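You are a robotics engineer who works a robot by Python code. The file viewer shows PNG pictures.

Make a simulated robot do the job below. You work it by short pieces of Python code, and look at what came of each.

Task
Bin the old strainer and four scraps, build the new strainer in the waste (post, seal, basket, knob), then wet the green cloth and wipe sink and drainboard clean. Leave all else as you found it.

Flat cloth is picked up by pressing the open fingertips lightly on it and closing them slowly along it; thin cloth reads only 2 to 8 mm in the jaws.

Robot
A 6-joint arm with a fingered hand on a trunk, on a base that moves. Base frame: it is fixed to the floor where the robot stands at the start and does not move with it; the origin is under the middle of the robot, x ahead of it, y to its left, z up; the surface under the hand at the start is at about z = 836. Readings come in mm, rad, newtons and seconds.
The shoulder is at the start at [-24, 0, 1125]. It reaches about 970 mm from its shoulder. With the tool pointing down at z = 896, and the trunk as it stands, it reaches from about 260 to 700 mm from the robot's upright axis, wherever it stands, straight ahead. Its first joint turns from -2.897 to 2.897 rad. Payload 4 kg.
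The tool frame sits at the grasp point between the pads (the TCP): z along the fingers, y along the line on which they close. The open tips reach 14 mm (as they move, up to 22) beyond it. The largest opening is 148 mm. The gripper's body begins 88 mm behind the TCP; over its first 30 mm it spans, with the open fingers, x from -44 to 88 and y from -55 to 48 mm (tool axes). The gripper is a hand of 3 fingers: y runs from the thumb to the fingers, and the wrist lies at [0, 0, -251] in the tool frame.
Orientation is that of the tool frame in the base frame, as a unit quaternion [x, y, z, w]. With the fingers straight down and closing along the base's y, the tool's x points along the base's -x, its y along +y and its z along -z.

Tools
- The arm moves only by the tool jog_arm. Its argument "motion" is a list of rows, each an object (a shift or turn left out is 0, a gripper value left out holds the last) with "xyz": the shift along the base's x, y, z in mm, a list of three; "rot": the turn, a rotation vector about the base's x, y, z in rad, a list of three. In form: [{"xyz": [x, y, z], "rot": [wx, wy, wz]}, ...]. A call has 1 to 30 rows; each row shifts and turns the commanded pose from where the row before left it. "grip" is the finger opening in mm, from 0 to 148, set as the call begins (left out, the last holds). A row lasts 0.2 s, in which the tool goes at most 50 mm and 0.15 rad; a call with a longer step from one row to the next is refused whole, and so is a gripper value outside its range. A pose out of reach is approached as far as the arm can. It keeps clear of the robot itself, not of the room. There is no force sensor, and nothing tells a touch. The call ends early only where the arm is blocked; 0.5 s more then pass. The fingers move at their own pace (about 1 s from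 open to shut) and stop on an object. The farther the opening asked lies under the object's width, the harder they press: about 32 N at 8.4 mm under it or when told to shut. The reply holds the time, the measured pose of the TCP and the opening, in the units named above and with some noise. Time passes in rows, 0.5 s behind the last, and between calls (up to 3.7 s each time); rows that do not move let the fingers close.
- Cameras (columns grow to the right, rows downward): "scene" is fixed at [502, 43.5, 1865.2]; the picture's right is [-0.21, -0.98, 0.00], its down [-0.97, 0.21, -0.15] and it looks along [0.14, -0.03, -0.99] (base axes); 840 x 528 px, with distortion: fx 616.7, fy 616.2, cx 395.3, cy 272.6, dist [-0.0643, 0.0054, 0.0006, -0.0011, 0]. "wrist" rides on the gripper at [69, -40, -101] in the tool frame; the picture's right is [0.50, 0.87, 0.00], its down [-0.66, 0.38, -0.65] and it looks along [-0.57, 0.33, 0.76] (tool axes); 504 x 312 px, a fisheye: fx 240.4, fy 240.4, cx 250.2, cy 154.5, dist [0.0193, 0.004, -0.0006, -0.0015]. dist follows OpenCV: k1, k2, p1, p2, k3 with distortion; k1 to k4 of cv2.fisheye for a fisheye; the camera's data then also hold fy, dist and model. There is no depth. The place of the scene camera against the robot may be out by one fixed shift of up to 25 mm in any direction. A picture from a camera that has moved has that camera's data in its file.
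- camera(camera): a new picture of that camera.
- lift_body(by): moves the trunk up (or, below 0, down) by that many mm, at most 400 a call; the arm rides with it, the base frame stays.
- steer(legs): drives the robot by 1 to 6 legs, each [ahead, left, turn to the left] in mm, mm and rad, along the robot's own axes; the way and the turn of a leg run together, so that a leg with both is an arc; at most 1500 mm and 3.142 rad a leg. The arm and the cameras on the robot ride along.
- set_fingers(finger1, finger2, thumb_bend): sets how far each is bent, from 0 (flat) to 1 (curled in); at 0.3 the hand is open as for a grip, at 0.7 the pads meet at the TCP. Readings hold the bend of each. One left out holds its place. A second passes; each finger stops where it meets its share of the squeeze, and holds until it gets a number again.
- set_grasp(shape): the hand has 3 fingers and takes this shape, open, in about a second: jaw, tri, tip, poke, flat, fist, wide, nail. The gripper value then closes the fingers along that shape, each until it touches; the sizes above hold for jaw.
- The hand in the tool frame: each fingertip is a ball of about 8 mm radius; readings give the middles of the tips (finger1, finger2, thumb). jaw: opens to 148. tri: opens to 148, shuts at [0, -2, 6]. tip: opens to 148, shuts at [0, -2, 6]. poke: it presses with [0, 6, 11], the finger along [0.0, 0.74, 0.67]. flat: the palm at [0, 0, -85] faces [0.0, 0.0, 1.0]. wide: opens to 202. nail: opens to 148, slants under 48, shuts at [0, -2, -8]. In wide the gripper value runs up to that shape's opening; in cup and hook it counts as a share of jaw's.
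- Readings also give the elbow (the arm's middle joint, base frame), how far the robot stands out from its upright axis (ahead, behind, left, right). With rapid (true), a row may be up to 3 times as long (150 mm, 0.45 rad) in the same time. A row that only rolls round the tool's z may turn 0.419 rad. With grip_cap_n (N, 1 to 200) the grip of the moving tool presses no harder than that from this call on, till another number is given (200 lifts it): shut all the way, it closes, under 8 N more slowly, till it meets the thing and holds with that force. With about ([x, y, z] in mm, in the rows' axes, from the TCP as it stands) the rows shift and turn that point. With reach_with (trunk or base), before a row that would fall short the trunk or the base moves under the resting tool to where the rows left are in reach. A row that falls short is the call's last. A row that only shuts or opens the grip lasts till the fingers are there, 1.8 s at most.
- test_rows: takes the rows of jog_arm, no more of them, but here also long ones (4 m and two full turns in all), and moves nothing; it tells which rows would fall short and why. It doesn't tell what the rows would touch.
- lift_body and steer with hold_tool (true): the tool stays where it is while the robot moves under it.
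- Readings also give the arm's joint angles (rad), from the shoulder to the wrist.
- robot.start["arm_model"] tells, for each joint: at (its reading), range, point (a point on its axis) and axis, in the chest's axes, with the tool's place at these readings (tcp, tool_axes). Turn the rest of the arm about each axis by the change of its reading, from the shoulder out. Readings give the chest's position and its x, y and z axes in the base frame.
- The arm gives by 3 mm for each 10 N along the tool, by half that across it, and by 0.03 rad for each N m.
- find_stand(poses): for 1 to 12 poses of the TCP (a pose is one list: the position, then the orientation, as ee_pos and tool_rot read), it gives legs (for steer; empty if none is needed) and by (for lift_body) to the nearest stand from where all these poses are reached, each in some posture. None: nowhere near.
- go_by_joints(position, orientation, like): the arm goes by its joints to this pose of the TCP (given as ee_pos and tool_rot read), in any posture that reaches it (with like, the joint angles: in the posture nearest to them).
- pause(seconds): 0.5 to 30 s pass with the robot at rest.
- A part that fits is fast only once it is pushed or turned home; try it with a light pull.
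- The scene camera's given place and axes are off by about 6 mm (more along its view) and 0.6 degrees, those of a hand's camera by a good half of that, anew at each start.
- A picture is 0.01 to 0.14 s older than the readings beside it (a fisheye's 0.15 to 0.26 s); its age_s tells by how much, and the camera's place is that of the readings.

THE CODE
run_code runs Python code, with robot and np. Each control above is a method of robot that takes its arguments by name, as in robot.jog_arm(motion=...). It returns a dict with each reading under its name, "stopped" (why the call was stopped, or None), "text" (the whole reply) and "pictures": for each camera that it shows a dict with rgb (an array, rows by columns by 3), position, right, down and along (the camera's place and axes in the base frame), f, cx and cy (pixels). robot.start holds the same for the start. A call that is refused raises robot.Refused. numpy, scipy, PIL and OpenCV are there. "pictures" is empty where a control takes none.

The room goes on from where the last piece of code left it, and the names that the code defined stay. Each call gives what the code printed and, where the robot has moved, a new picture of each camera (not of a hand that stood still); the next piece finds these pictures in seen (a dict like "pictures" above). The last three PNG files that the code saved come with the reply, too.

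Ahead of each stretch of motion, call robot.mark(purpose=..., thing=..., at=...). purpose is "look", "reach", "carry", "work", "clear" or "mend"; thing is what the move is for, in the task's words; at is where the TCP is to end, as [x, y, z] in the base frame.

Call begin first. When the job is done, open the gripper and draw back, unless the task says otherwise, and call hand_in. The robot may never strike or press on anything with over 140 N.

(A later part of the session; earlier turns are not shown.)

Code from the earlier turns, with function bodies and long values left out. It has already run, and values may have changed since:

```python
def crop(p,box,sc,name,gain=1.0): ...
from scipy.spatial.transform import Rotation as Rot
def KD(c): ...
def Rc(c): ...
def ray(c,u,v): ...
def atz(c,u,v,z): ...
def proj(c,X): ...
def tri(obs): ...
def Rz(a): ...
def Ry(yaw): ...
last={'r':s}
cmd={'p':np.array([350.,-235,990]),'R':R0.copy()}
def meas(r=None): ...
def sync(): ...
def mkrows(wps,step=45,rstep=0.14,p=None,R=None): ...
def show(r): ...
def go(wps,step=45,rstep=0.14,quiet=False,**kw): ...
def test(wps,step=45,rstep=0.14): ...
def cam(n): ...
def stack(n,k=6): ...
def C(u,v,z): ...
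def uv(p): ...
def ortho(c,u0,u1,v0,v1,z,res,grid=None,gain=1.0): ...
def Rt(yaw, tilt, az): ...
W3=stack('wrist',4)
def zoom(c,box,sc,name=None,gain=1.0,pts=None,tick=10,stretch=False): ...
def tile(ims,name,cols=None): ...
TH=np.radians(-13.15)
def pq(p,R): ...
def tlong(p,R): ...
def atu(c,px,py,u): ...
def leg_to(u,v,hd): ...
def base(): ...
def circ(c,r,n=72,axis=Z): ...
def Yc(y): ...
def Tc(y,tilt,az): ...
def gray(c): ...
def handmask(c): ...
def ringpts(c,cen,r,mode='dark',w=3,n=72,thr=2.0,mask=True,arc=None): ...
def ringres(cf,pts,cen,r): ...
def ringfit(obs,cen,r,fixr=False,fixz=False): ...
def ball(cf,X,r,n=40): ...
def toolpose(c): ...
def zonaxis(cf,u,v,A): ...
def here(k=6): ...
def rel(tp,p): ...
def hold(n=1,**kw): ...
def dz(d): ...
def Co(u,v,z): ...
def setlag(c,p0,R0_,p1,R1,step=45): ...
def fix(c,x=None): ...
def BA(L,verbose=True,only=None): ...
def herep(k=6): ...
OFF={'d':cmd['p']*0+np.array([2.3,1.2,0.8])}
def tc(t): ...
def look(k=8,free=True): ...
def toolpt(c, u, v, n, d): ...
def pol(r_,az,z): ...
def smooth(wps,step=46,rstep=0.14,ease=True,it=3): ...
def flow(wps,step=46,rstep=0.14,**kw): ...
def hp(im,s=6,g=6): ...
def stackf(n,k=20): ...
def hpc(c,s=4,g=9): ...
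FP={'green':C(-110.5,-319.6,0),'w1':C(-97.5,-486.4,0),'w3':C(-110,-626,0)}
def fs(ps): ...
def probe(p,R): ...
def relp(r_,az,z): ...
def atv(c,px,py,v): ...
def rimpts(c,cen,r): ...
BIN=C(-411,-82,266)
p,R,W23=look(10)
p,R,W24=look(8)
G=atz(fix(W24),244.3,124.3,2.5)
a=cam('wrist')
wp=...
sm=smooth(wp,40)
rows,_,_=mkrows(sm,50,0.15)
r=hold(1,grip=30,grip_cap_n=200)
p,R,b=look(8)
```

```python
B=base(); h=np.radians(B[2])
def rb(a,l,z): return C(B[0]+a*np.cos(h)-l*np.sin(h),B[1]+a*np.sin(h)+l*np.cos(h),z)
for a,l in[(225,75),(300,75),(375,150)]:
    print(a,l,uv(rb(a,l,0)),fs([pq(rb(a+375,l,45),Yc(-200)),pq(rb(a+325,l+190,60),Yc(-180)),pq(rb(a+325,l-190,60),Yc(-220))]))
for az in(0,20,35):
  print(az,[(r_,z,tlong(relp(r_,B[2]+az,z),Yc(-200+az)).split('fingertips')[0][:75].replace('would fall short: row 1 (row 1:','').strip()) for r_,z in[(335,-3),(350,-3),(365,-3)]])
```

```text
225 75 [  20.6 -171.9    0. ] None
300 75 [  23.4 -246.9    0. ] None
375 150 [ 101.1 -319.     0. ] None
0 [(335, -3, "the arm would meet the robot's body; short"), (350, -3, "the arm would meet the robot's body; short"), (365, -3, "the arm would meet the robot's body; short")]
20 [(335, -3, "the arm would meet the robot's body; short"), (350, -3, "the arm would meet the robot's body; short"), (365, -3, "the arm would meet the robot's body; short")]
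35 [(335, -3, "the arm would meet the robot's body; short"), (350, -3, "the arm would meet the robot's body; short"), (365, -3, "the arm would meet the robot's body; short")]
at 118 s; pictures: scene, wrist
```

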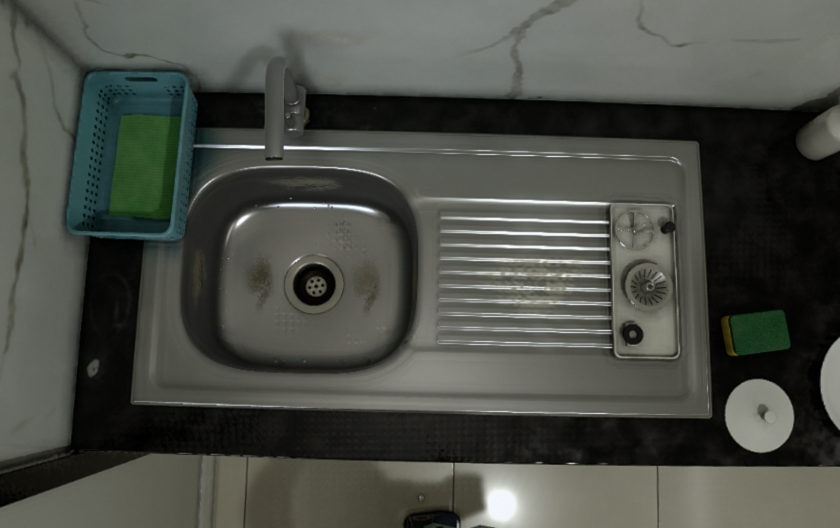

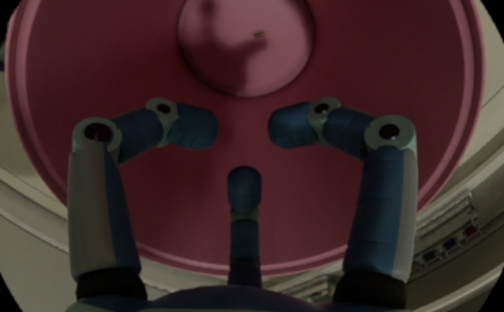

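```python
c=fix(W3)
for q in[(17,72),(1,50),(1,88),(14,96),(1,70)]:
    d=ray(c,*q); o=c['position']; print(q,[o+d*(x-o[0])/d[0] for x in(0,-50)])
S10=stackf('scene',10); zoom(S10,(440,500,520,528),12,'a.png',1.6,tick=5)
def tl2(wps):
    rows,_,_=mkrows(wps,2000,3); t=robot.test_rows(motion=rows)['text'].split('fingertips')[0].strip(); return t.replace('would fall short: ','')[:130]
via=[(BIN+[0,0,80],None),(relp(480,-125,340),Yc(-230)),(relp(440,-90,200),Yc(-200))]
for az in(0,20,35):
  for r_ in(335,350,365): print(az,r_,tl2(via+[(relp(r_,B[2]+az,-8),Yc(-200+az))]))
```

```text
(17, 72) [array([  0. ,  90.4, 975.8]), array([-50. ,  87.1, 951.8])]
(1, 50) [array([  0. , 132.2, 956.2]), array([-50. , 134.1, 929.8])]
(1, 88) [array([   0. ,  104.6, 1010.2]), array([-50. , 103. , 990.6])]
(14, 96) [array([   0. ,   79.6, 1012.8]), array([-50. ,  74.8, 993.5])]
(1, 70) [array([  0. , 116.7, 985. ]), array([-50. , 116.7, 962.2])]
0 335 every row is in reach
0 350 every row is in reach
0 365 row 4 (row 4: joint 2 at its end (1 is at the shoulder); short by 3.0 mm and 0.0 rad; no clear posture reaches the last pose from 
20 335 every row is in reach
20 350 every row is in reach
20 365 row 4 (row 4: joint 2 at its end (1 is at the shoulder); short by 6.0 mm and 0.0 rad; no clear posture reaches the last pose from 
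35 335 every row is in reach
35 350 row 4 (row 4: joint 2 at its end (1 is at the shoulder); short by 5.0 mm and 0.0 rad; no clear posture reaches the last pose from 
35 365 row 4 (row 4: joint 2 at its end (1 is at the shoulder); short by 13.0 mm and 0.017 rad; no clear posture reaches the last pose fr
at 118 s; pictures: scene, wrist, a.png
```

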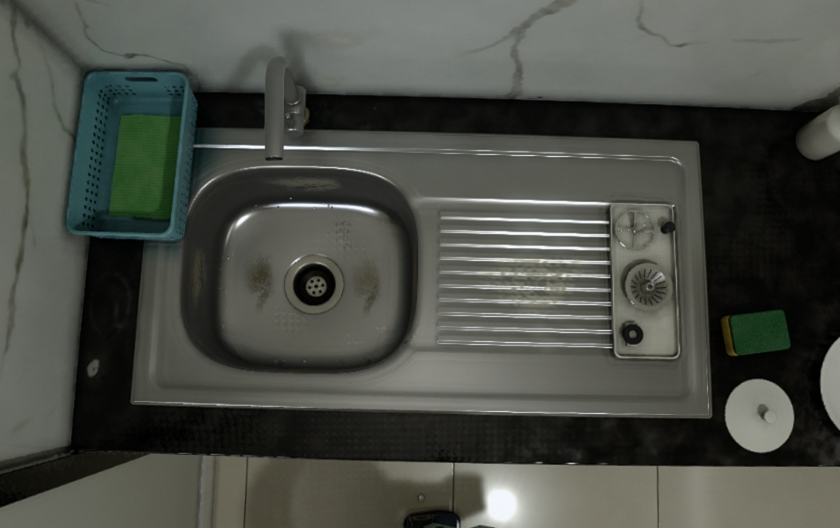

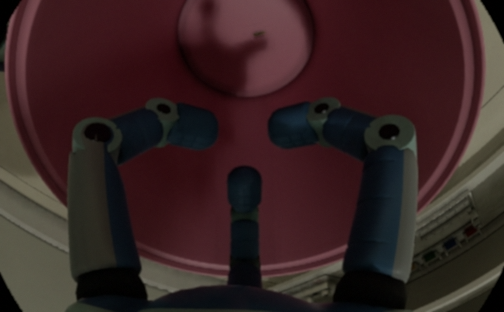

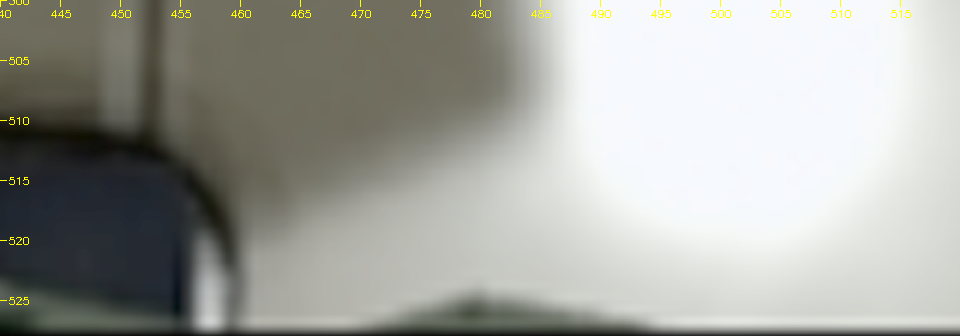

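```python
def legs_to(pts):
    x,y,h=last['r']['robot x, y, heading']; out=[]; P0=np.array([x,y])
    for u,v,hd in pts:
        T=C(u,v,0)[:2]; w=TH+np.radians(hd)-h
        if isinstance(hd,(int,float)) and abs(w)>np.pi: w=(w+np.pi)%(2*np.pi)-np.pi
        d=np.array([[np.cos(h),np.sin(h)],[-np.sin(h),np.cos(h)]])@(T-P0)
        Vm=np.eye(2) if abs(w)<1e-4 else np.array([[np.sin(w)/w,-(1-np.cos(w))/w],[(1-np.cos(w))/w,np.sin(w)/w]])
        a=np.linalg.solve(Vm,d); out.append([float(a[0]),float(a[1]),float(w)]); P0=T; h+=w
    return out
def walk(pts,**kw):
    r=robot.steer(legs=legs_to(pts),**kw); last['r']=r; sync(); OFF['d']=np.zeros(3)
    print('walk t',r['clock'],'base',base(),'tcp',uv(cmd['p']),'stopped',r['stopped'],'open',r['opening'],r['stands out']); return r
e=uv(atz(fix(W23),337,21,3))-uv(atz(fix(W23),328.5,28.5,3)); print('w1 axis',np.degrees(np.arctan2(e[1],e[0])),np.linalg.norm(e))
robot.mark(purpose='mend',thing='scraps',at=list(FP['w1']))
r=flow([(BIN+[0,0,85],None),(relp(470,-125,350),Yc(-235)),(relp(430,-90,200),Yc(-205))])
r=walk([(-12,-20,-95),(-10,-148,-104)])
p,R,W25=look(8)
zoom(W25,(100,0,420,140),4,'a.png',1.2,pts=proj(fix(W25),np.array([FP['w1'],FP['w3']])))
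```

```text
w1 axis -42.30247922188743 15.997343649654196
t 121.5 pos [-146.8 -355.5  198.9] err [ 0.7  0.1 -1.1] rerr [-0.1  0.3  0.3] open 29.5 stopped None 
   q [0.024, 1.384, 0.0, 1.433, 0.019, 0.075, 0.431] base [-49.7, 63.1, -1.763] trunk [0.0, 317.0] elbow [-126.9, -290.6, 790.8]
walk t 123.6 base [  -8.6 -153.4 -103.8] tcp [-127.2 -561.   199.6] stopped None open 29.5 [494.0, 307.0, 365.0, 260.0]
at [-128.  -562.   199.2] off [1.1 0.8 0.4]
at 124 s; pictures: scene, wrist, a.png
```

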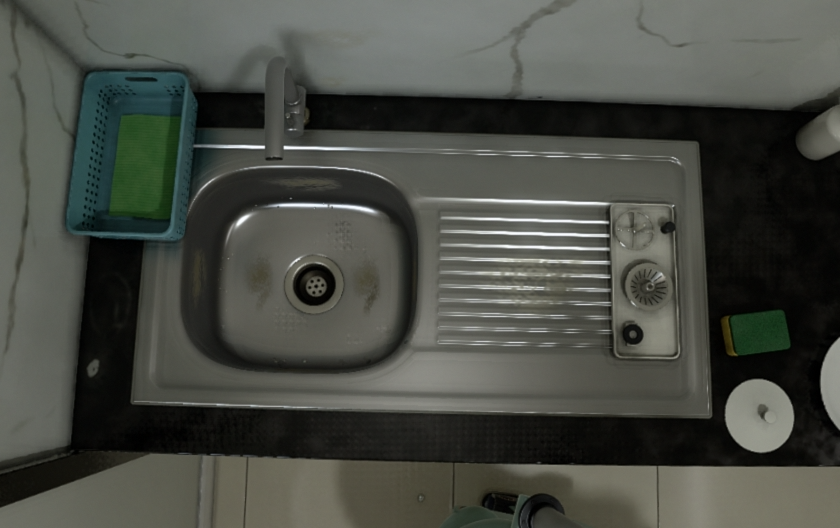

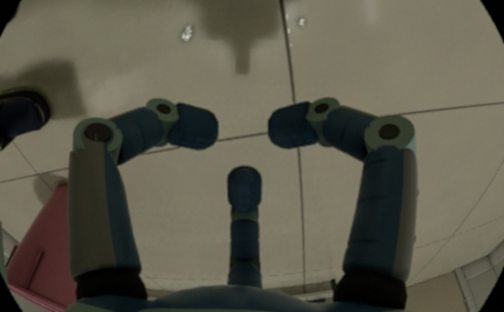

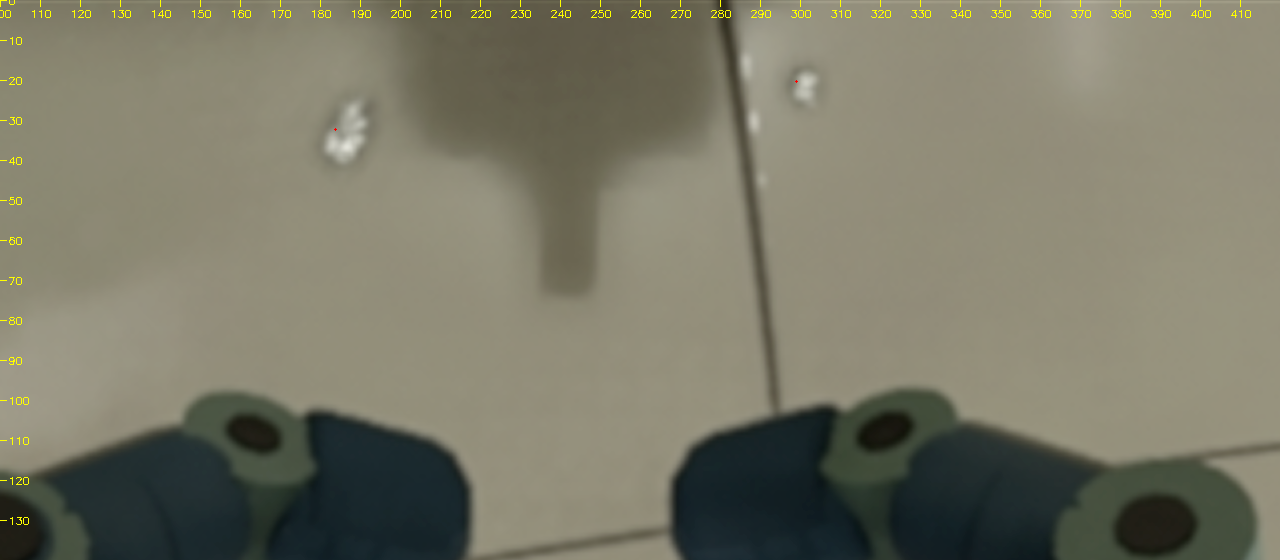

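```python
c=fix(W25); FP['w1']=atz(c,186.5,33,4); FP['w3']=atz(c,301.3,21.5,3); print(uv(FP['w1']),uv(FP['w3']))
e=uv(atz(c,189.5,26,3))-uv(atz(c,184.5,39,3)); ax=np.degrees(np.arctan2(e[1],e[0])); print(ax)
psi=ax-180
G=FP['w1']; B=base(); out=(G-C(B[0],B[1],0)); out[2]=0; print(np.linalg.norm(out)); out/=np.linalg.norm(out)
r=flow([(tc(np.r_[G[:2],100]+out*40),Yc(psi)),(tc(np.r_[G[:2],20]),Yc(psi))],step=40,grip=32,grip_cap_n=5)
p,R,W26=look(8)
zoom(W26,(150,50,340,210),5,'a.png',1.3,pts=proj(fix(W26),np.array([G,np.r_[p[:2],4]])))
```

```text
[ -96.6 -494.3    4. ] [-109.6 -633.5    3. ]
-36.89719694265776
351.7524796660246
t 125.7 pos [-205.3 -459.7   21. ] err [ 0.2 -1.1  0.6] rerr [-0.1  0.  -0. ] open 31.3 stopped None 
   q [-0.003, 1.918, 0.0, 0.874, -0.017, 0.103, 0.426] base [-43.4, -147.9, -2.042] trunk [-1.0, 315.0] elbow [-173.2, -393.3, 611.6]
at [ -95.7 -495.8   21.1] off [ 0.4  2.4 -0.8]
at 126 s; pictures: scene, wrist, a.png
```

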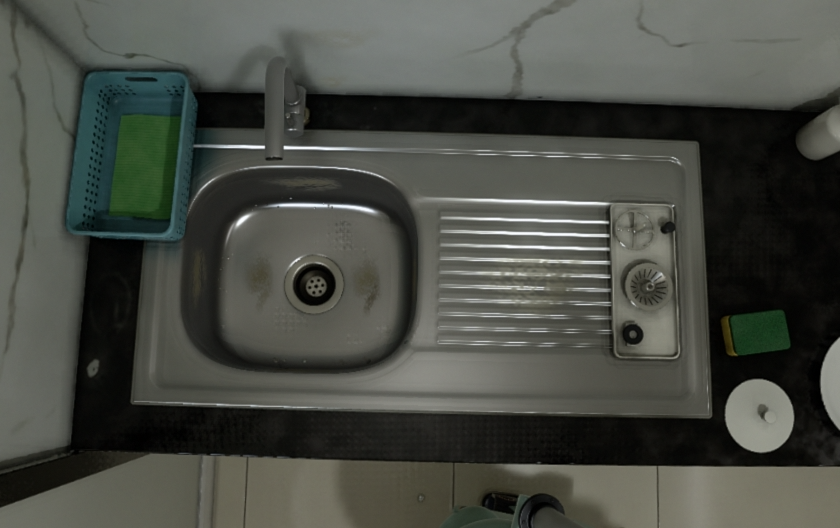

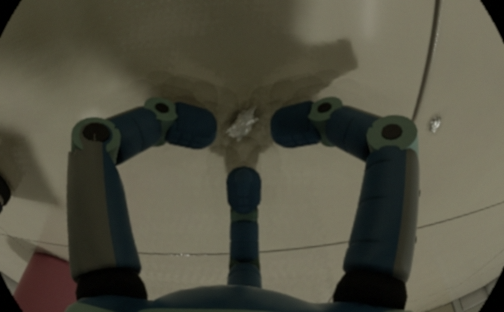

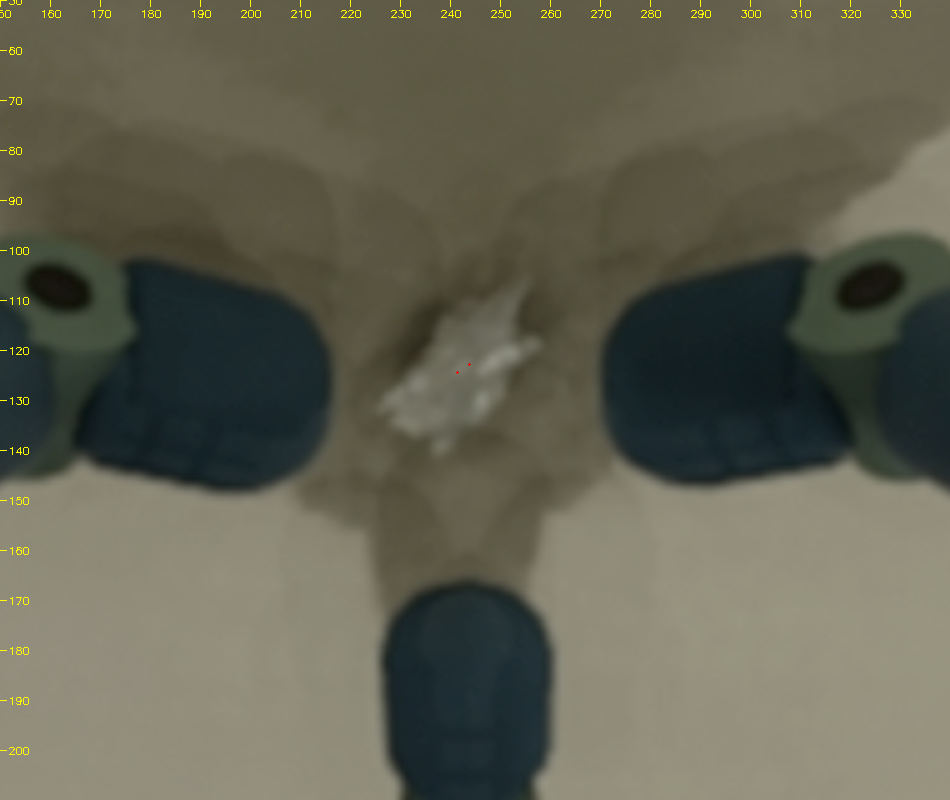

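```python
def floorpick(G,zc=-1.8):
    r=go([(tc(np.r_[G[:2],5]),None,16),(tc(np.r_[G[:2],zc]),None,4)]); print(r['fingertips'])
    r=hold(4,grip=0,grip_cap_n=5); print(r['opening'],r['fingertips'])
    a=cam('wrist')
    r=go([(tc(np.r_[G[:2],14]),None,8),(tc(np.r_[G[:2],40]),None,30)]); print(r['fingertips'])
    b=stack('wrist',5)
    tile([zoom(x,(180,60,310,200),5,gain=1.7) for x in(a,b)],'a.png'); return r
FP['w3']=tri([(fix(W25),301.3,21.5),(fix(W26),435,124)])[0]; print(uv(FP['w3']),uv(atz(fix(W26),435,124,3.5)))
G=atz(fix(W26),242,124,4)
r=floorpick(G)
```

```text
[-109.3 -633.6    3.3] [-108.9 -633.5    3.5]
t 127.5 pos [-206.3 -458.2   -1.3] err [-0.4 -0.8  1.3] rerr [-0.2  0.1 -0. ] open 32.5 stopped None 
   q [0.0, 2.019, 0.0, 0.696, -0.005, 0.178, 0.41] base [-43.4, -147.9, -2.042] trunk [-1.0, 315.0] elbow [-164.4, -372.0, 582.8]
[[20.6, 10.8, -9.1], [-21.3, 10.9, -9.6], [0.1, -24.1, -9.1]]
8.9 [[11.4, 6.3, -8.2], [-11.0, 6.2, -8.2], [-0.2, -14.2, -8.3]]
t 129.9 pos [-205.7 -458.2   39.3] err [ 0.2 -0.8  0.1] rerr [-0.3  0.2  0.1] open 9.9 stopped None 
   q [0.0, 1.843, 0.0, 1.004, -0.019, 0.044, 0.424] base [-43.4, -147.9, -2.042] trunk [-1.0, 315.0] elbow [-176.6, -407.5, 631.4]
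[[9.9, 6.5, -7.8], [-10.2, 6.0, -7.7], [0.4, -14.1, -8.7]]
at 130 s; pictures: scene, wrist, a.png
```

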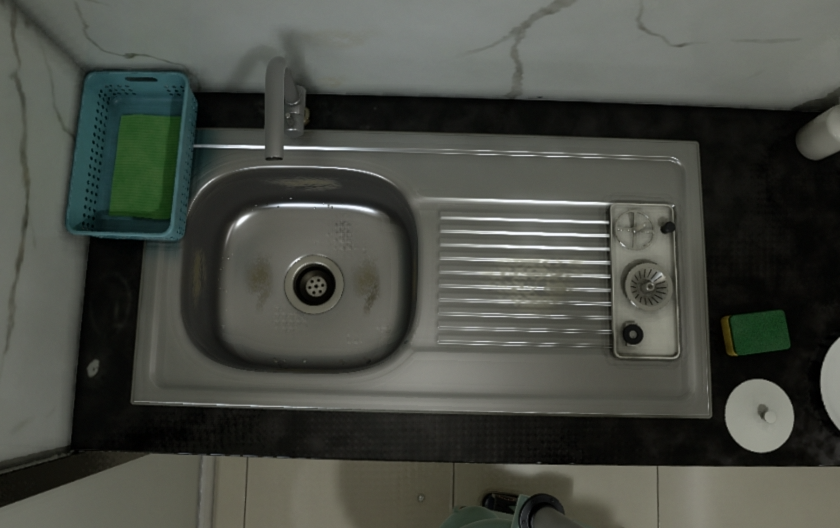

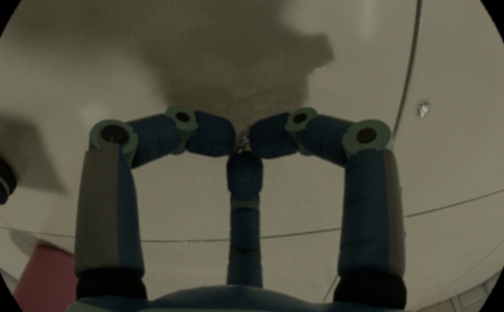

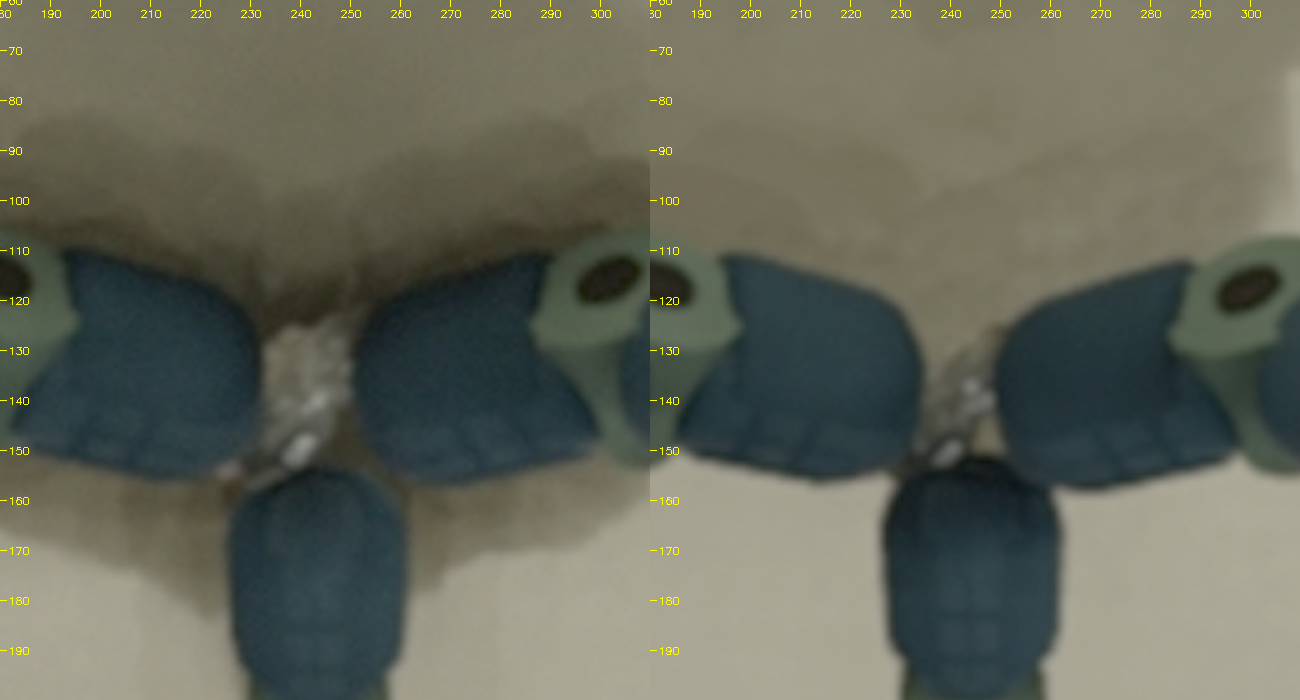

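```python
def azof(X):
    d=uv(X)[:2]-base()[:2]; a=np.degrees(np.arctan2(d[1],d[0])); h=base()[2]; return h+(a-h+180)%360-180
def curpsi(ref):
    y=np.degrees(np.arctan2(cmd['R'][1,1],cmd['R'][0,1]))-90-np.degrees(TH); return ref+(y-ref+180)%360-180
def tobin(thing,step=40,zin=-25):
    global B; B=base(); a0=azof(cmd['p']); a1=azof(BIN); ps=curpsi(a0-110); p1=a1-115
    wp=[(relp(445,a0,150),Yc(ps)),(relp(465,a0+(a1-a0)*.25,345),Yc(ps+(p1-ps)*.25)),(relp(455,a0+(a1-a0)*.65,355),Yc(ps+(p1-ps)*.65)),(BIN+[0,0,75],Yc(p1)),(BIN+[0,0,zin],Yc(p1))]
    sm=smooth(wp,step); rows,_,_=mkrows(sm,50,0.15); t=robot.test_rows(motion=rows[:30])['text']; print(len(rows),t[:200])
    assert t.startswith('every')
    robot.mark(purpose='carry',thing=thing,at=list(BIN+[0,0,zin]))
    r=flow(wp,step); return r
def letgo(thing,op=30):
    robot.mark(purpose='clear',thing=thing,at=list(BIN+[0,0,80]))
    r=hold(1,grip=op,grip_cap_n=200); b=stack('wrist',6); zoom(b,(150,0,350,130),5,'a.png',1.4)
r=tobin('scraps')
if r['opening']>3: letgo('scraps')
```

```text
25 every row is in reach
fingertips at the last pose, as now bent (base frame): [[-430.0, 10.0, 249.0], [-415.0, 24.0, 249.0], [-409.0, 2.0, 250.0]]
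t 135.4 pos [-418.2   11.6  240.2] err [ 0.7 -2.1 -0.8] rerr [ 0.1 -0.1  0.1] open 9.9 stopped None 
   q [1.267, 1.456, 0.0, 1.662, 1.777, 0.236, -1.098] base [-43.4, -147.9, -2.042] trunk [-1.0, 315.0] elbow [-413.9, -72.2, 831.9]
at 137 s; pictures: scene, wrist, a.png
```

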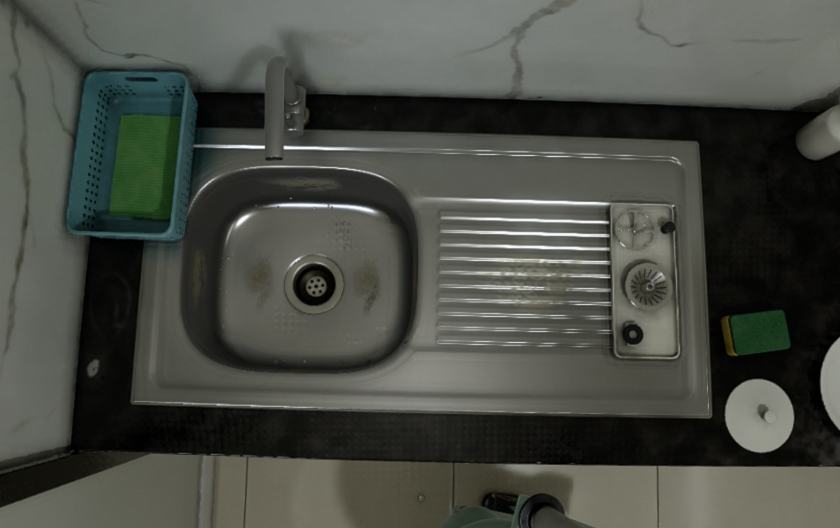

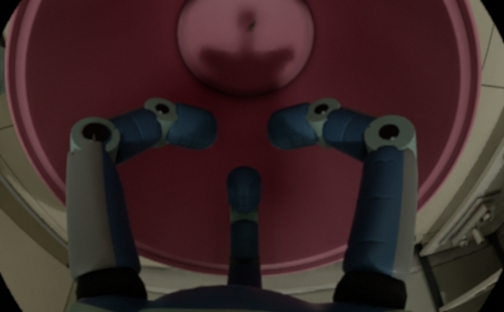

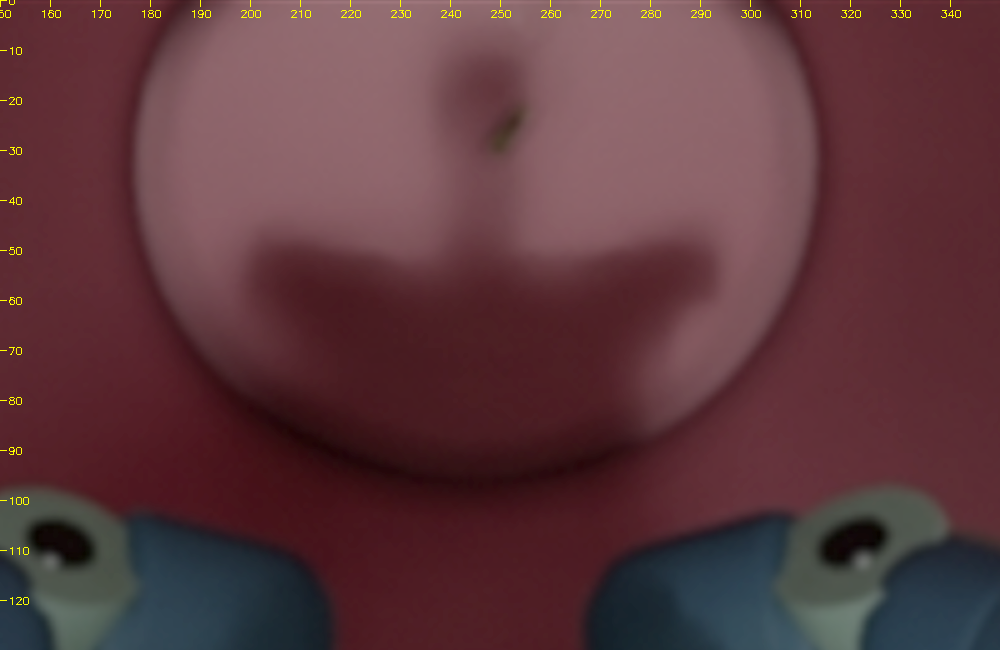

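```python
r=flow([(BIN+[0,0,70],None),(BIN+[0,0,90]+C(10,-90,0),None)])
p,R,b=look(8)
zoom(b,(170,0,340,130),6,'a.png',1.4)
```

```text
t 138.4 pos [-430.3  -77.8  356.2] err [-0.7 -1.5  0.2] rerr [0.4 0.  0. ] open 30.2 stopped None 
   q [1.117, 1.101, 0.0, 1.97, 1.744, 0.218, -0.908] base [-43.4, -147.9, -2.042] trunk [-1.0, 315.0] elbow [-406.6, -154.4, 944.6]
at [-400.9 -171.7  356.2] off [-0.2 -0.2 -0.2]
at 139 s; pictures: scene, wrist, a.png
```

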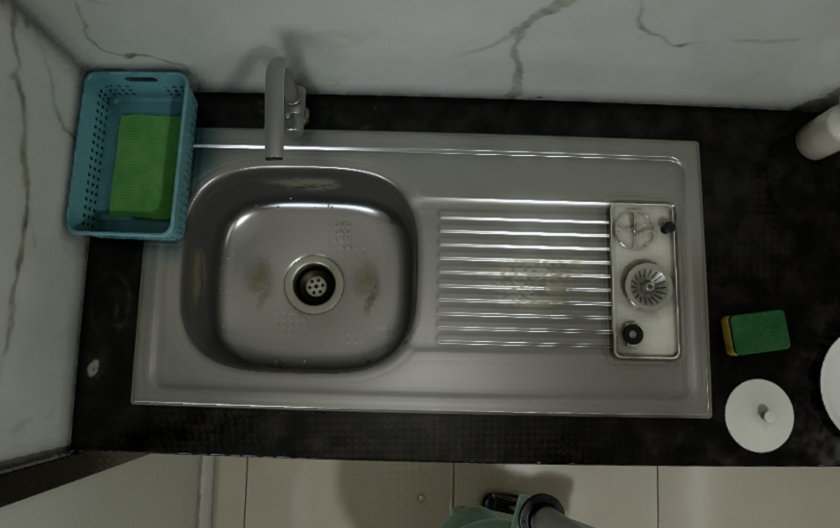

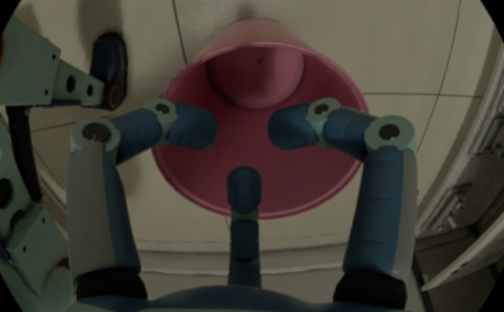

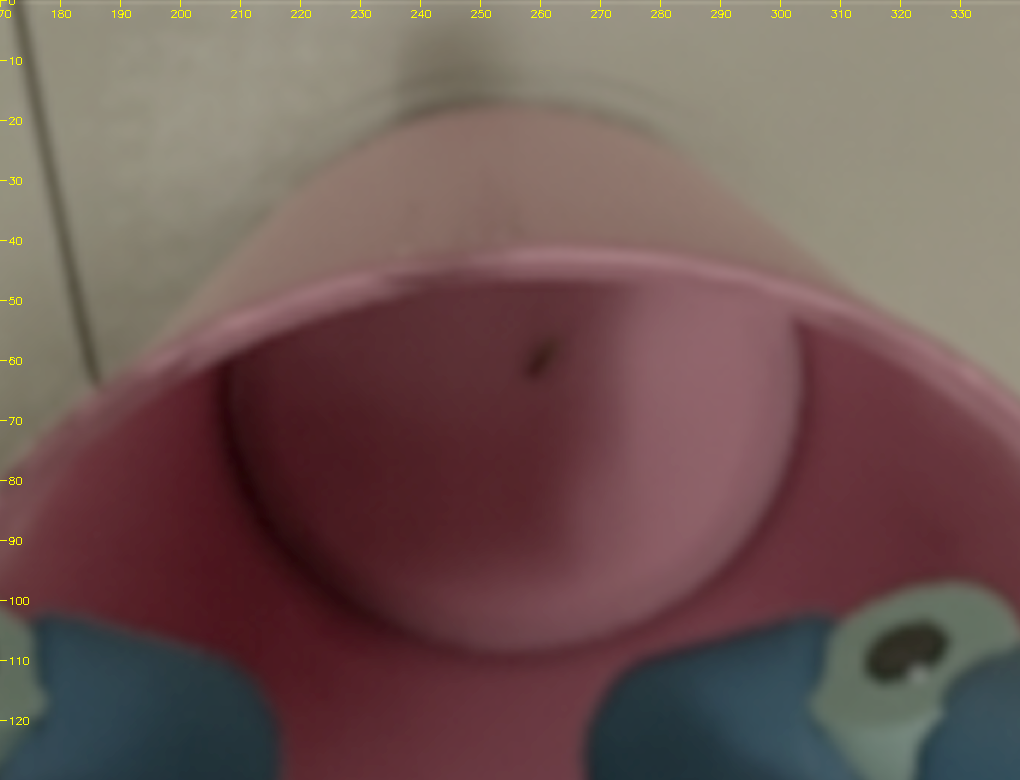

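```python
robot.mark(purpose='mend',thing='scraps',at=list(FP['w3']))
B=base()
r=flow([(relp(450,-145,350),Yc(-260)),(relp(430,-112,190),Yc(-222))],grip=24)
r=walk([(-20,-293,-103)])
G=FP['w3']; B=base(); out=(G-C(B[0],B[1],0)); out[2]=0; print(np.linalg.norm(out)); out/=np.linalg.norm(out)
r=flow([(tc(np.r_[G[:2],90]+out*35),Yc(-220)),(tc(np.r_[G[:2],20]),Yc(-220))],step=40,grip_cap_n=5)
p,R,W27=look(8)
zoom(W27,(150,50,340,210),5,'a.png',1.3,pts=proj(fix(W27),np.array([G,np.r_[p[:2],3.5]])))
```

```text
t 141.9 pos [-290.3 -502.4  192.8] err [ 0.7 -2.9  2.8] rerr [0.2 0.  0.1] open 23.7 stopped None 
   q [0.106, 1.412, 0.0, 1.381, 0.229, 0.112, 0.161] base [-43.4, -147.9, -2.042] trunk [-1.0, 315.0] elbow [-240.0, -443.7, 779.7]
walk t 143.3 base [ -23.5 -292.8 -102.8] tcp [-173.9 -695.6  190.9] stopped None open 23.7 [494.0, 307.0, 365.0, 260.0]
351.41437117094443
t 144.9 pos [-251.6 -594.1   20.9] err [-1.  -2.   0.9] rerr [-0.1 -0.1 -0.1] open 23.7 stopped None 
   q [0.017, 1.922, 0.0, 0.864, 0.065, 0.11, 0.396] base [-89.7, -280.3, -2.024] trunk [-1.0, 315.0] elbow [-216.4, -525.2, 609.8]
at [-110.8 -634.4   20.1] off [ 1.6  0.4 -0.1]
at 145 s; pictures: scene, wrist, a.png
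```

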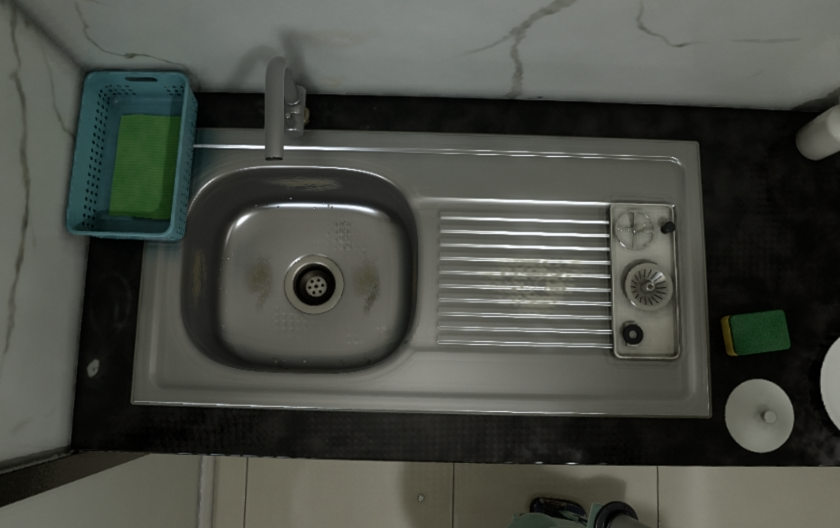

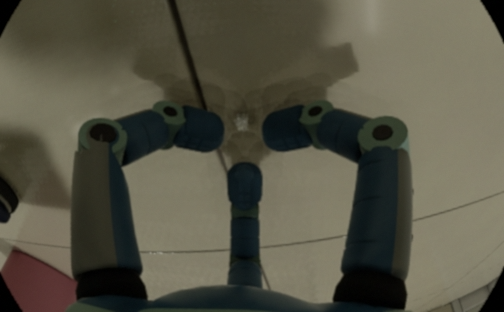

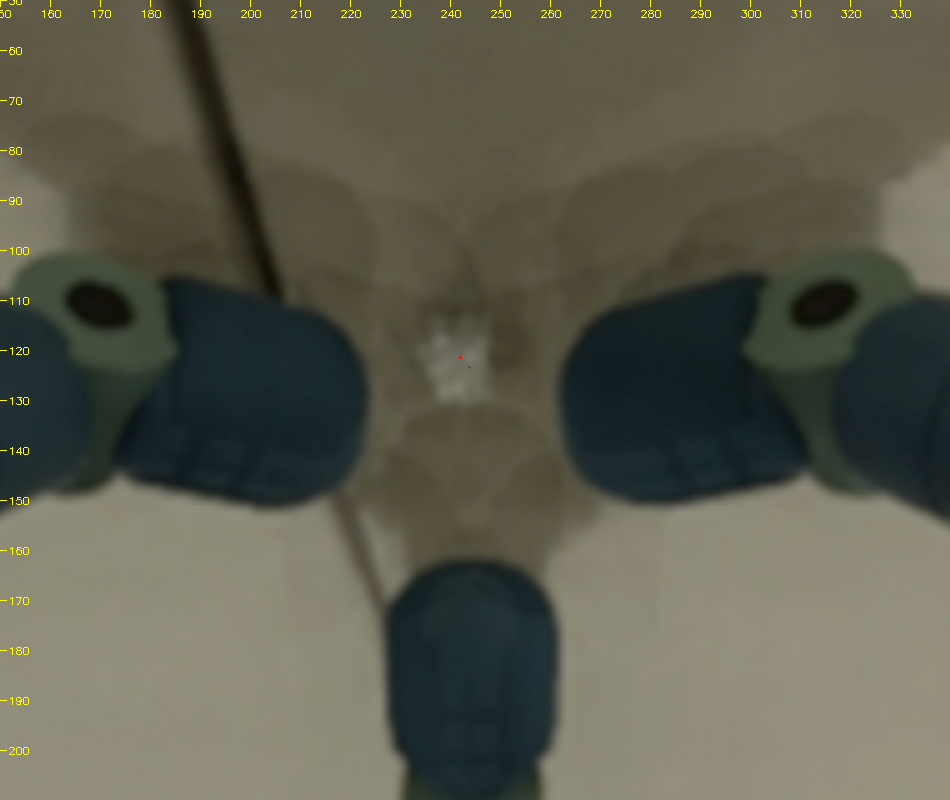

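```python
G=atz(fix(W27),241.5,122,3.5)
r=floorpick(G); os_=__import__('os'); os_.replace('a.png','b.png')
def tobin(thing,step=40,zin=-25,p1=None):
    global B; B=base(); a0=azof(cmd['p']); a1=azof(BIN); ps=curpsi(a0-110); p1=a1-115 if p1 is None else p1
    wp=[(relp(445,a0,150),Yc(ps+(p1-ps)*.1)),(relp(465,a0+(a1-a0)*.25,345),Yc(ps+(p1-ps)*.35)),(relp(455,a0+(a1-a0)*.65,355),Yc(ps+(p1-ps)*.7)),(BIN+[0,0,75],Yc(p1)),(BIN+[0,0,zin],Yc(p1))]
    sm=smooth(wp,step); rows,_,_=mkrows(sm,50,0.15); t=robot.test_rows(motion=rows[:30])['text']; print(len(rows),t[:200])
    assert t.startswith('every')
    robot.mark(purpose='carry',thing=thing,at=list(BIN+[0,0,zin]))
    r=flow(wp,step); return r
if r['opening']>3:
    r=tobin('scraps',step=44,p1=-385)
    if r['opening']>3: letgo('scraps')
```

```text
t 146.5 pos [-250.7 -592.4   -1.1] err [-1.5 -1.1  0.8] rerr [-0.2 -0.1 -0.1] open 24.3 stopped None 
   q [0.016, 2.019, 0.0, 0.696, 0.037, 0.178, 0.426] base [-89.7, -280.3, -2.024] trunk [-1.0, 315.0] elbow [-204.0, -500.7, 582.6]
[[16.9, 9.1, -8.6], [-17.2, 9.8, -8.4], [0.0, -19.4, -9.2]]
4.6 [[9.2, 5.0, -7.4], [-9.4, 5.6, -7.8], [0.0, -10.4, -7.9]]
t 149.4 pos [-247.5 -591.6   38.8] err [ 1.7 -0.3 -1.1] rerr [ 0.1 -0.3 -0.1] open 4.8 stopped None 
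   q [0.012, 1.843, 0.0, 1.0, 0.07, 0.056, 0.394] base [-89.7, -280.3, -2.024] trunk [-1.0, 315.0] elbow [-221.7, -538.2, 633.6]
[[9.2, 5.0, -7.4], [-9.4, 5.6, -7.8], [0.0, -10.4, -7.9]]
27 every row is in reach
fingertips at the last pose, as now bent (base frame): [[-423.0, 23.0, 249.0], [-409.0, 12.0, 249.0], [-425.0, 6.0, 249.0]]
t 155.3 pos [-418.1   13.1  241.5] err [ 0.8 -0.6  0.5] rerr [ 0.1 -0.1  0.1] open 3.2 stopped None 
   q [1.606, 1.552, 0.0, 1.56, 1.403, 0.246, 0.347] base [-89.7, -280.3, -2.024] trunk [-1.0, 315.0] elbow [-409.8, -87.5, 824.1]
at 157 s; pictures: scene, wrist, b.png, a.png
```

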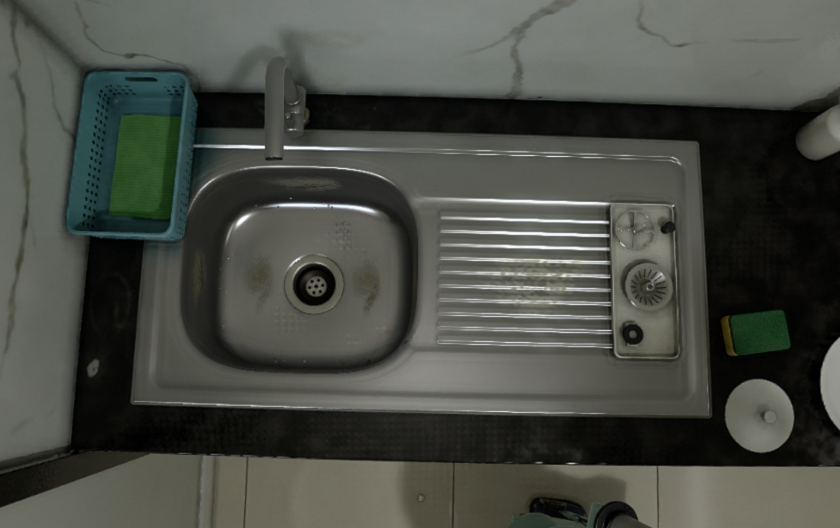

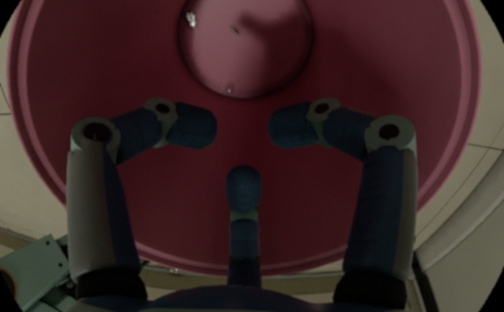

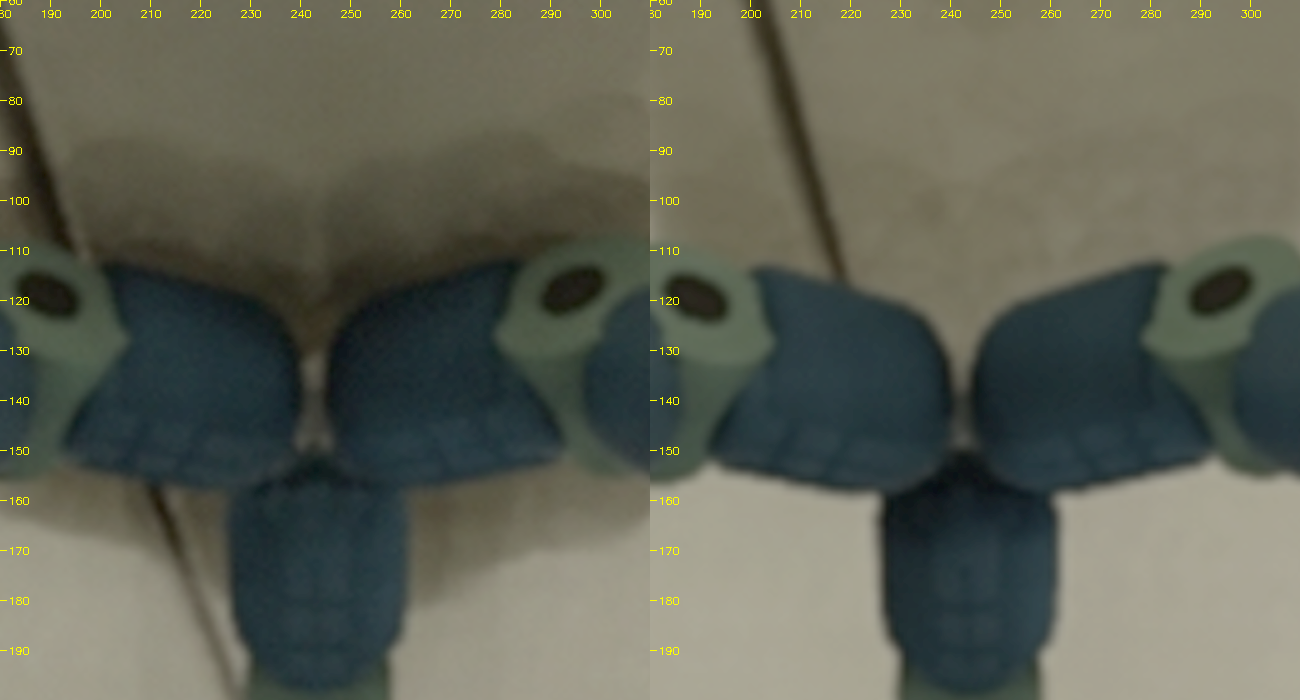

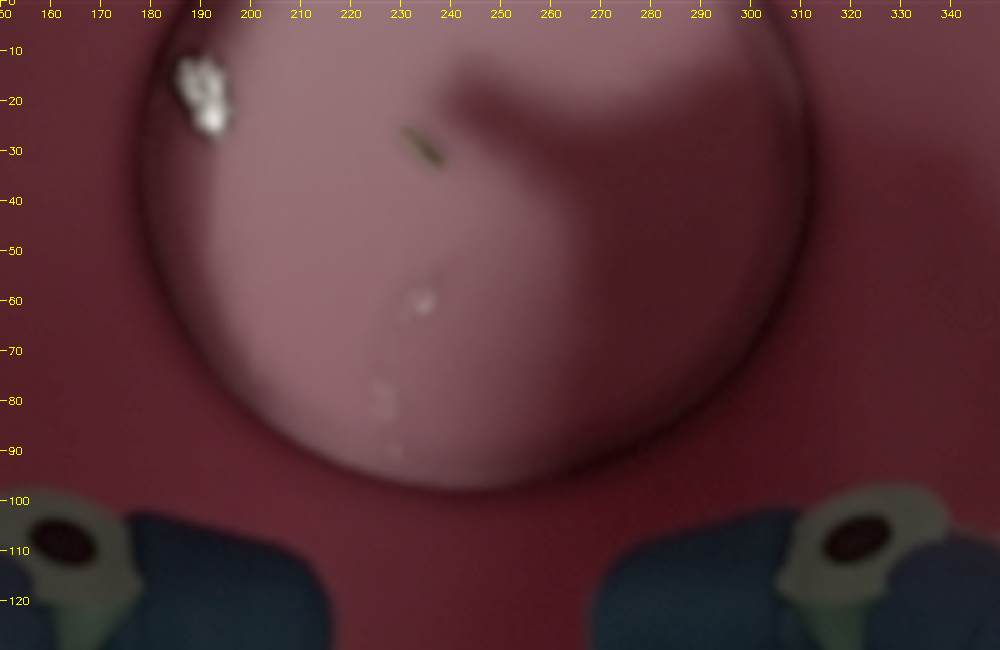

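```python
B=base(); H=B[2]
via=[(BIN+[0,0,90],None),(relp(470,H-55,350),Yc(-290)),(relp(450,H,350),Yc(H-110))]
for az in(45,60,75,90): print(az,tl2(via+[(relp(450,H+az/2,350),Yc(H-110+az/2)),(relp(410,H+az,340),Yc(H-110+az)),(relp(410,H+az,240),None)]))
for tilt in(25,30,35):
  for rw in(310,330):
    for z in (10,):
      rr=rw+251*np.sin(np.radians(tilt))
      print(tilt,rw,z,tl2(via+[(relp(rr+30,H,200),Tc(H-90,tilt,H)),(relp(rr,H,z),None)]))
```

```text
45 every row is in reach
60 every row is in reach
75 every row is in reach
90 every row is in reach
25 310 10 row 4, 5 (row 4: the arm can't take that pose from this posture; short by 121.0 mm and 0.454 rad; another posture of the arm reach
25 330 10 row 4, 5 (row 4: the arm can't take that pose from this posture; short by 120.0 mm and 0.454 rad; another posture of the arm reach
30 310 10 row 4, 5 (row 4: the arm can't take that pose from this posture; short by 127.0 mm and 0.541 rad; no clear posture reaches the las
30 330 10 row 4, 5 (row 4: the arm can't take that pose from this posture; short by 128.0 mm and 0.524 rad; no clear posture reaches the las
35 310 10 row 4, 5 (row 4: the arm can't take that pose from this posture; short by 132.0 mm and 0.593 rad; no clear posture reaches the las
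35 330 10 row 4, 5 (row 4: the arm can't take that pose from this posture; short by 135.0 mm and 0.593 rad; no clear posture reaches the las
at 157 s; pictures: scene, wrist
```

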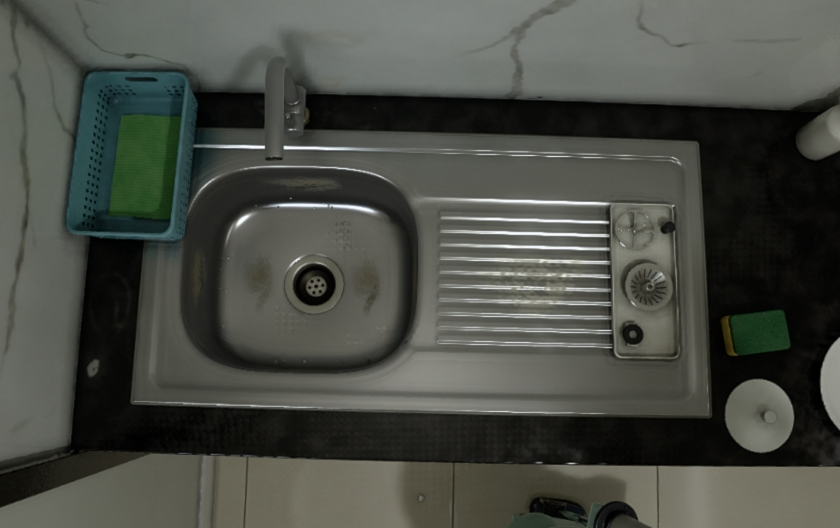

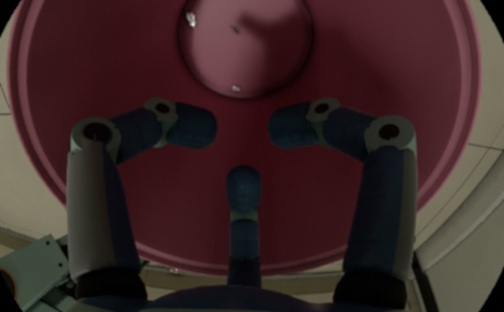

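```python
AM=robot.start['arm_model']; AQ=np.array(AM['at']); AP=np.array(AM['point']); AX=np.array(AM['axis']); ARNG=np.array(AM['range'])
ATCP=np.array(AM['tcp']); AR=np.array(AM['tool_axes']).T; JI=[0,1,3,4,5,6]
def chest(r=None):
    r=r or last['r']; return np.array(r['chest position']),np.array(r['chest axes']).T
def fk(q,ch=None,pts=False):
    cp,cR=ch or chest(); R=np.eye(3); t=np.zeros(3); Js=[]
    for i in JI:
        a=AX[i]/np.linalg.norm(AX[i]); Q=Rot.from_rotvec(a*(q[i]-AQ[i])).as_matrix()
        Js.append((cp+cR@(R@AP[i]+t),cR@R@a))
        t=R@(AP[i]-Q@AP[i])+t; R=R@Q
    p=cp+cR@(R@ATCP+t); Rt_=cR@R@AR
    return (p,Rt_,Js) if pts else (p,Rt_)
def ik(p,R,q0,ch=None,it=60,clip=False):
    q=np.array(q0,float)
    for _ in range(it):
        pp,RR,Js=fk(q,ch,True); e=np.r_[(p-pp)/300,Rot.from_matrix(R@RR.T).as_rotvec()]
        if np.linalg.norm(e)<1e-4: break
        J=np.array([np.r_[np.cross(a,pp-o)/300,a] for o,a in Js]).T
        d=J.T@np.linalg.solve(J@J.T+1e-4*np.eye(6),e); d*=min(1,0.3/np.abs(d).max()); q[JI]+=d
        if clip: q=np.clip(q,ARNG[:,0],ARNG[:,1])
    return q,np.linalg.norm(e[:3])*300
def qnow(): return np.array(last['r']['joint angles'])
print(fk(qnow())[0],meas()[0])
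def chest_at(u,v,hd):
    cp,cR=chest(); b=base(); Q=Rz(hd-b[2]); return C(u,v,0)+Q@(cp-C(b[0],b[1],0)),Q@cR
def margin(q): return np.minimum(q-ARNG[:,0],ARNG[:,1]-q)[JI]
np.set_printoptions(precision=2)
for st in[(-15,-25,-49),(0,-20,-50),(10,-20,-52)]:
  ch=chest_at(*st)
  for tilt,z in[(25,15),(28,15),(30,20),(33,25)]:
    for ps in(-30,):
      R=Tc(ps,tilt,0); p=C(328,-276,z); q,e=ik(p,R,[0,1.9,0,0.8,-2,0.5,1.0],ch)
      W=uv(p-251*R[:,2]); print(st,tilt,z,'q',q,'e',round(e,1),'rw',np.hypot(*(W[:2]-st[:2])).round())
np.set_printoptions(precision=1)
```

```text
[-418.5   13.9  240.6] [-418.6   13.2  241.5]
(-15, -25, -49) 25 15 q [-0.03  2.05  0.    0.65 -4.39  0.33  2.54] e 0.0 rw 345.0
(-15, -25, -49) 28 15 q [-0.01  2.07  0.    0.63 -4.33  0.38  2.48] e 0.0 rw 337.0
(-15, -25, -49) 30 20 q [-0.    2.06  0.    0.67 -4.26  0.43  2.39] e 0.0 rw 332.0
(-15, -25, -49) 33 25 q [ 0.02  2.06  0.    0.7  -4.21  0.5   2.33] e 0.0 rw 325.0
(0, -20, -50) 25 15 q [-0.01  2.04  0.    0.69 -4.35  0.35  2.47] e 0.0 rw 339.0
(0, -20, -50) 28 15 q [ 0.01  2.06  0.    0.67 -4.31  0.4   2.42] e 0.0 rw 331.0
(0, -20, -50) 30 20 q [ 0.02  2.05  0.    0.71 -4.26  0.45  2.35] e 0.0 rw 326.0
(0, -20, -50) 33 25 q [ 0.04  2.05  0.    0.72 -4.22  0.52  2.3 ] e 0.0 rw 320.0
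(10, -20, -52) 25 15 q [-0.02  2.03  0.    0.72 -4.31  0.36  2.4 ] e 0.0 rw 332.0
(10, -20, -52) 28 15 q [-0.    2.05  0.    0.71 -4.29  0.42  2.36] e 0.0 rw 325.0
(10, -20, -52) 30 20 q [ 0.01  2.04  0.    0.74 -4.24  0.46  2.3 ] e 0.0 rw 320.0
(10, -20, -52) 33 25 q [ 0.03  2.05  0.    0.75 -4.22  0.53  2.26] e 0.0 rw 314.0
at 157 s; pictures: none, as the robot has not moved
```

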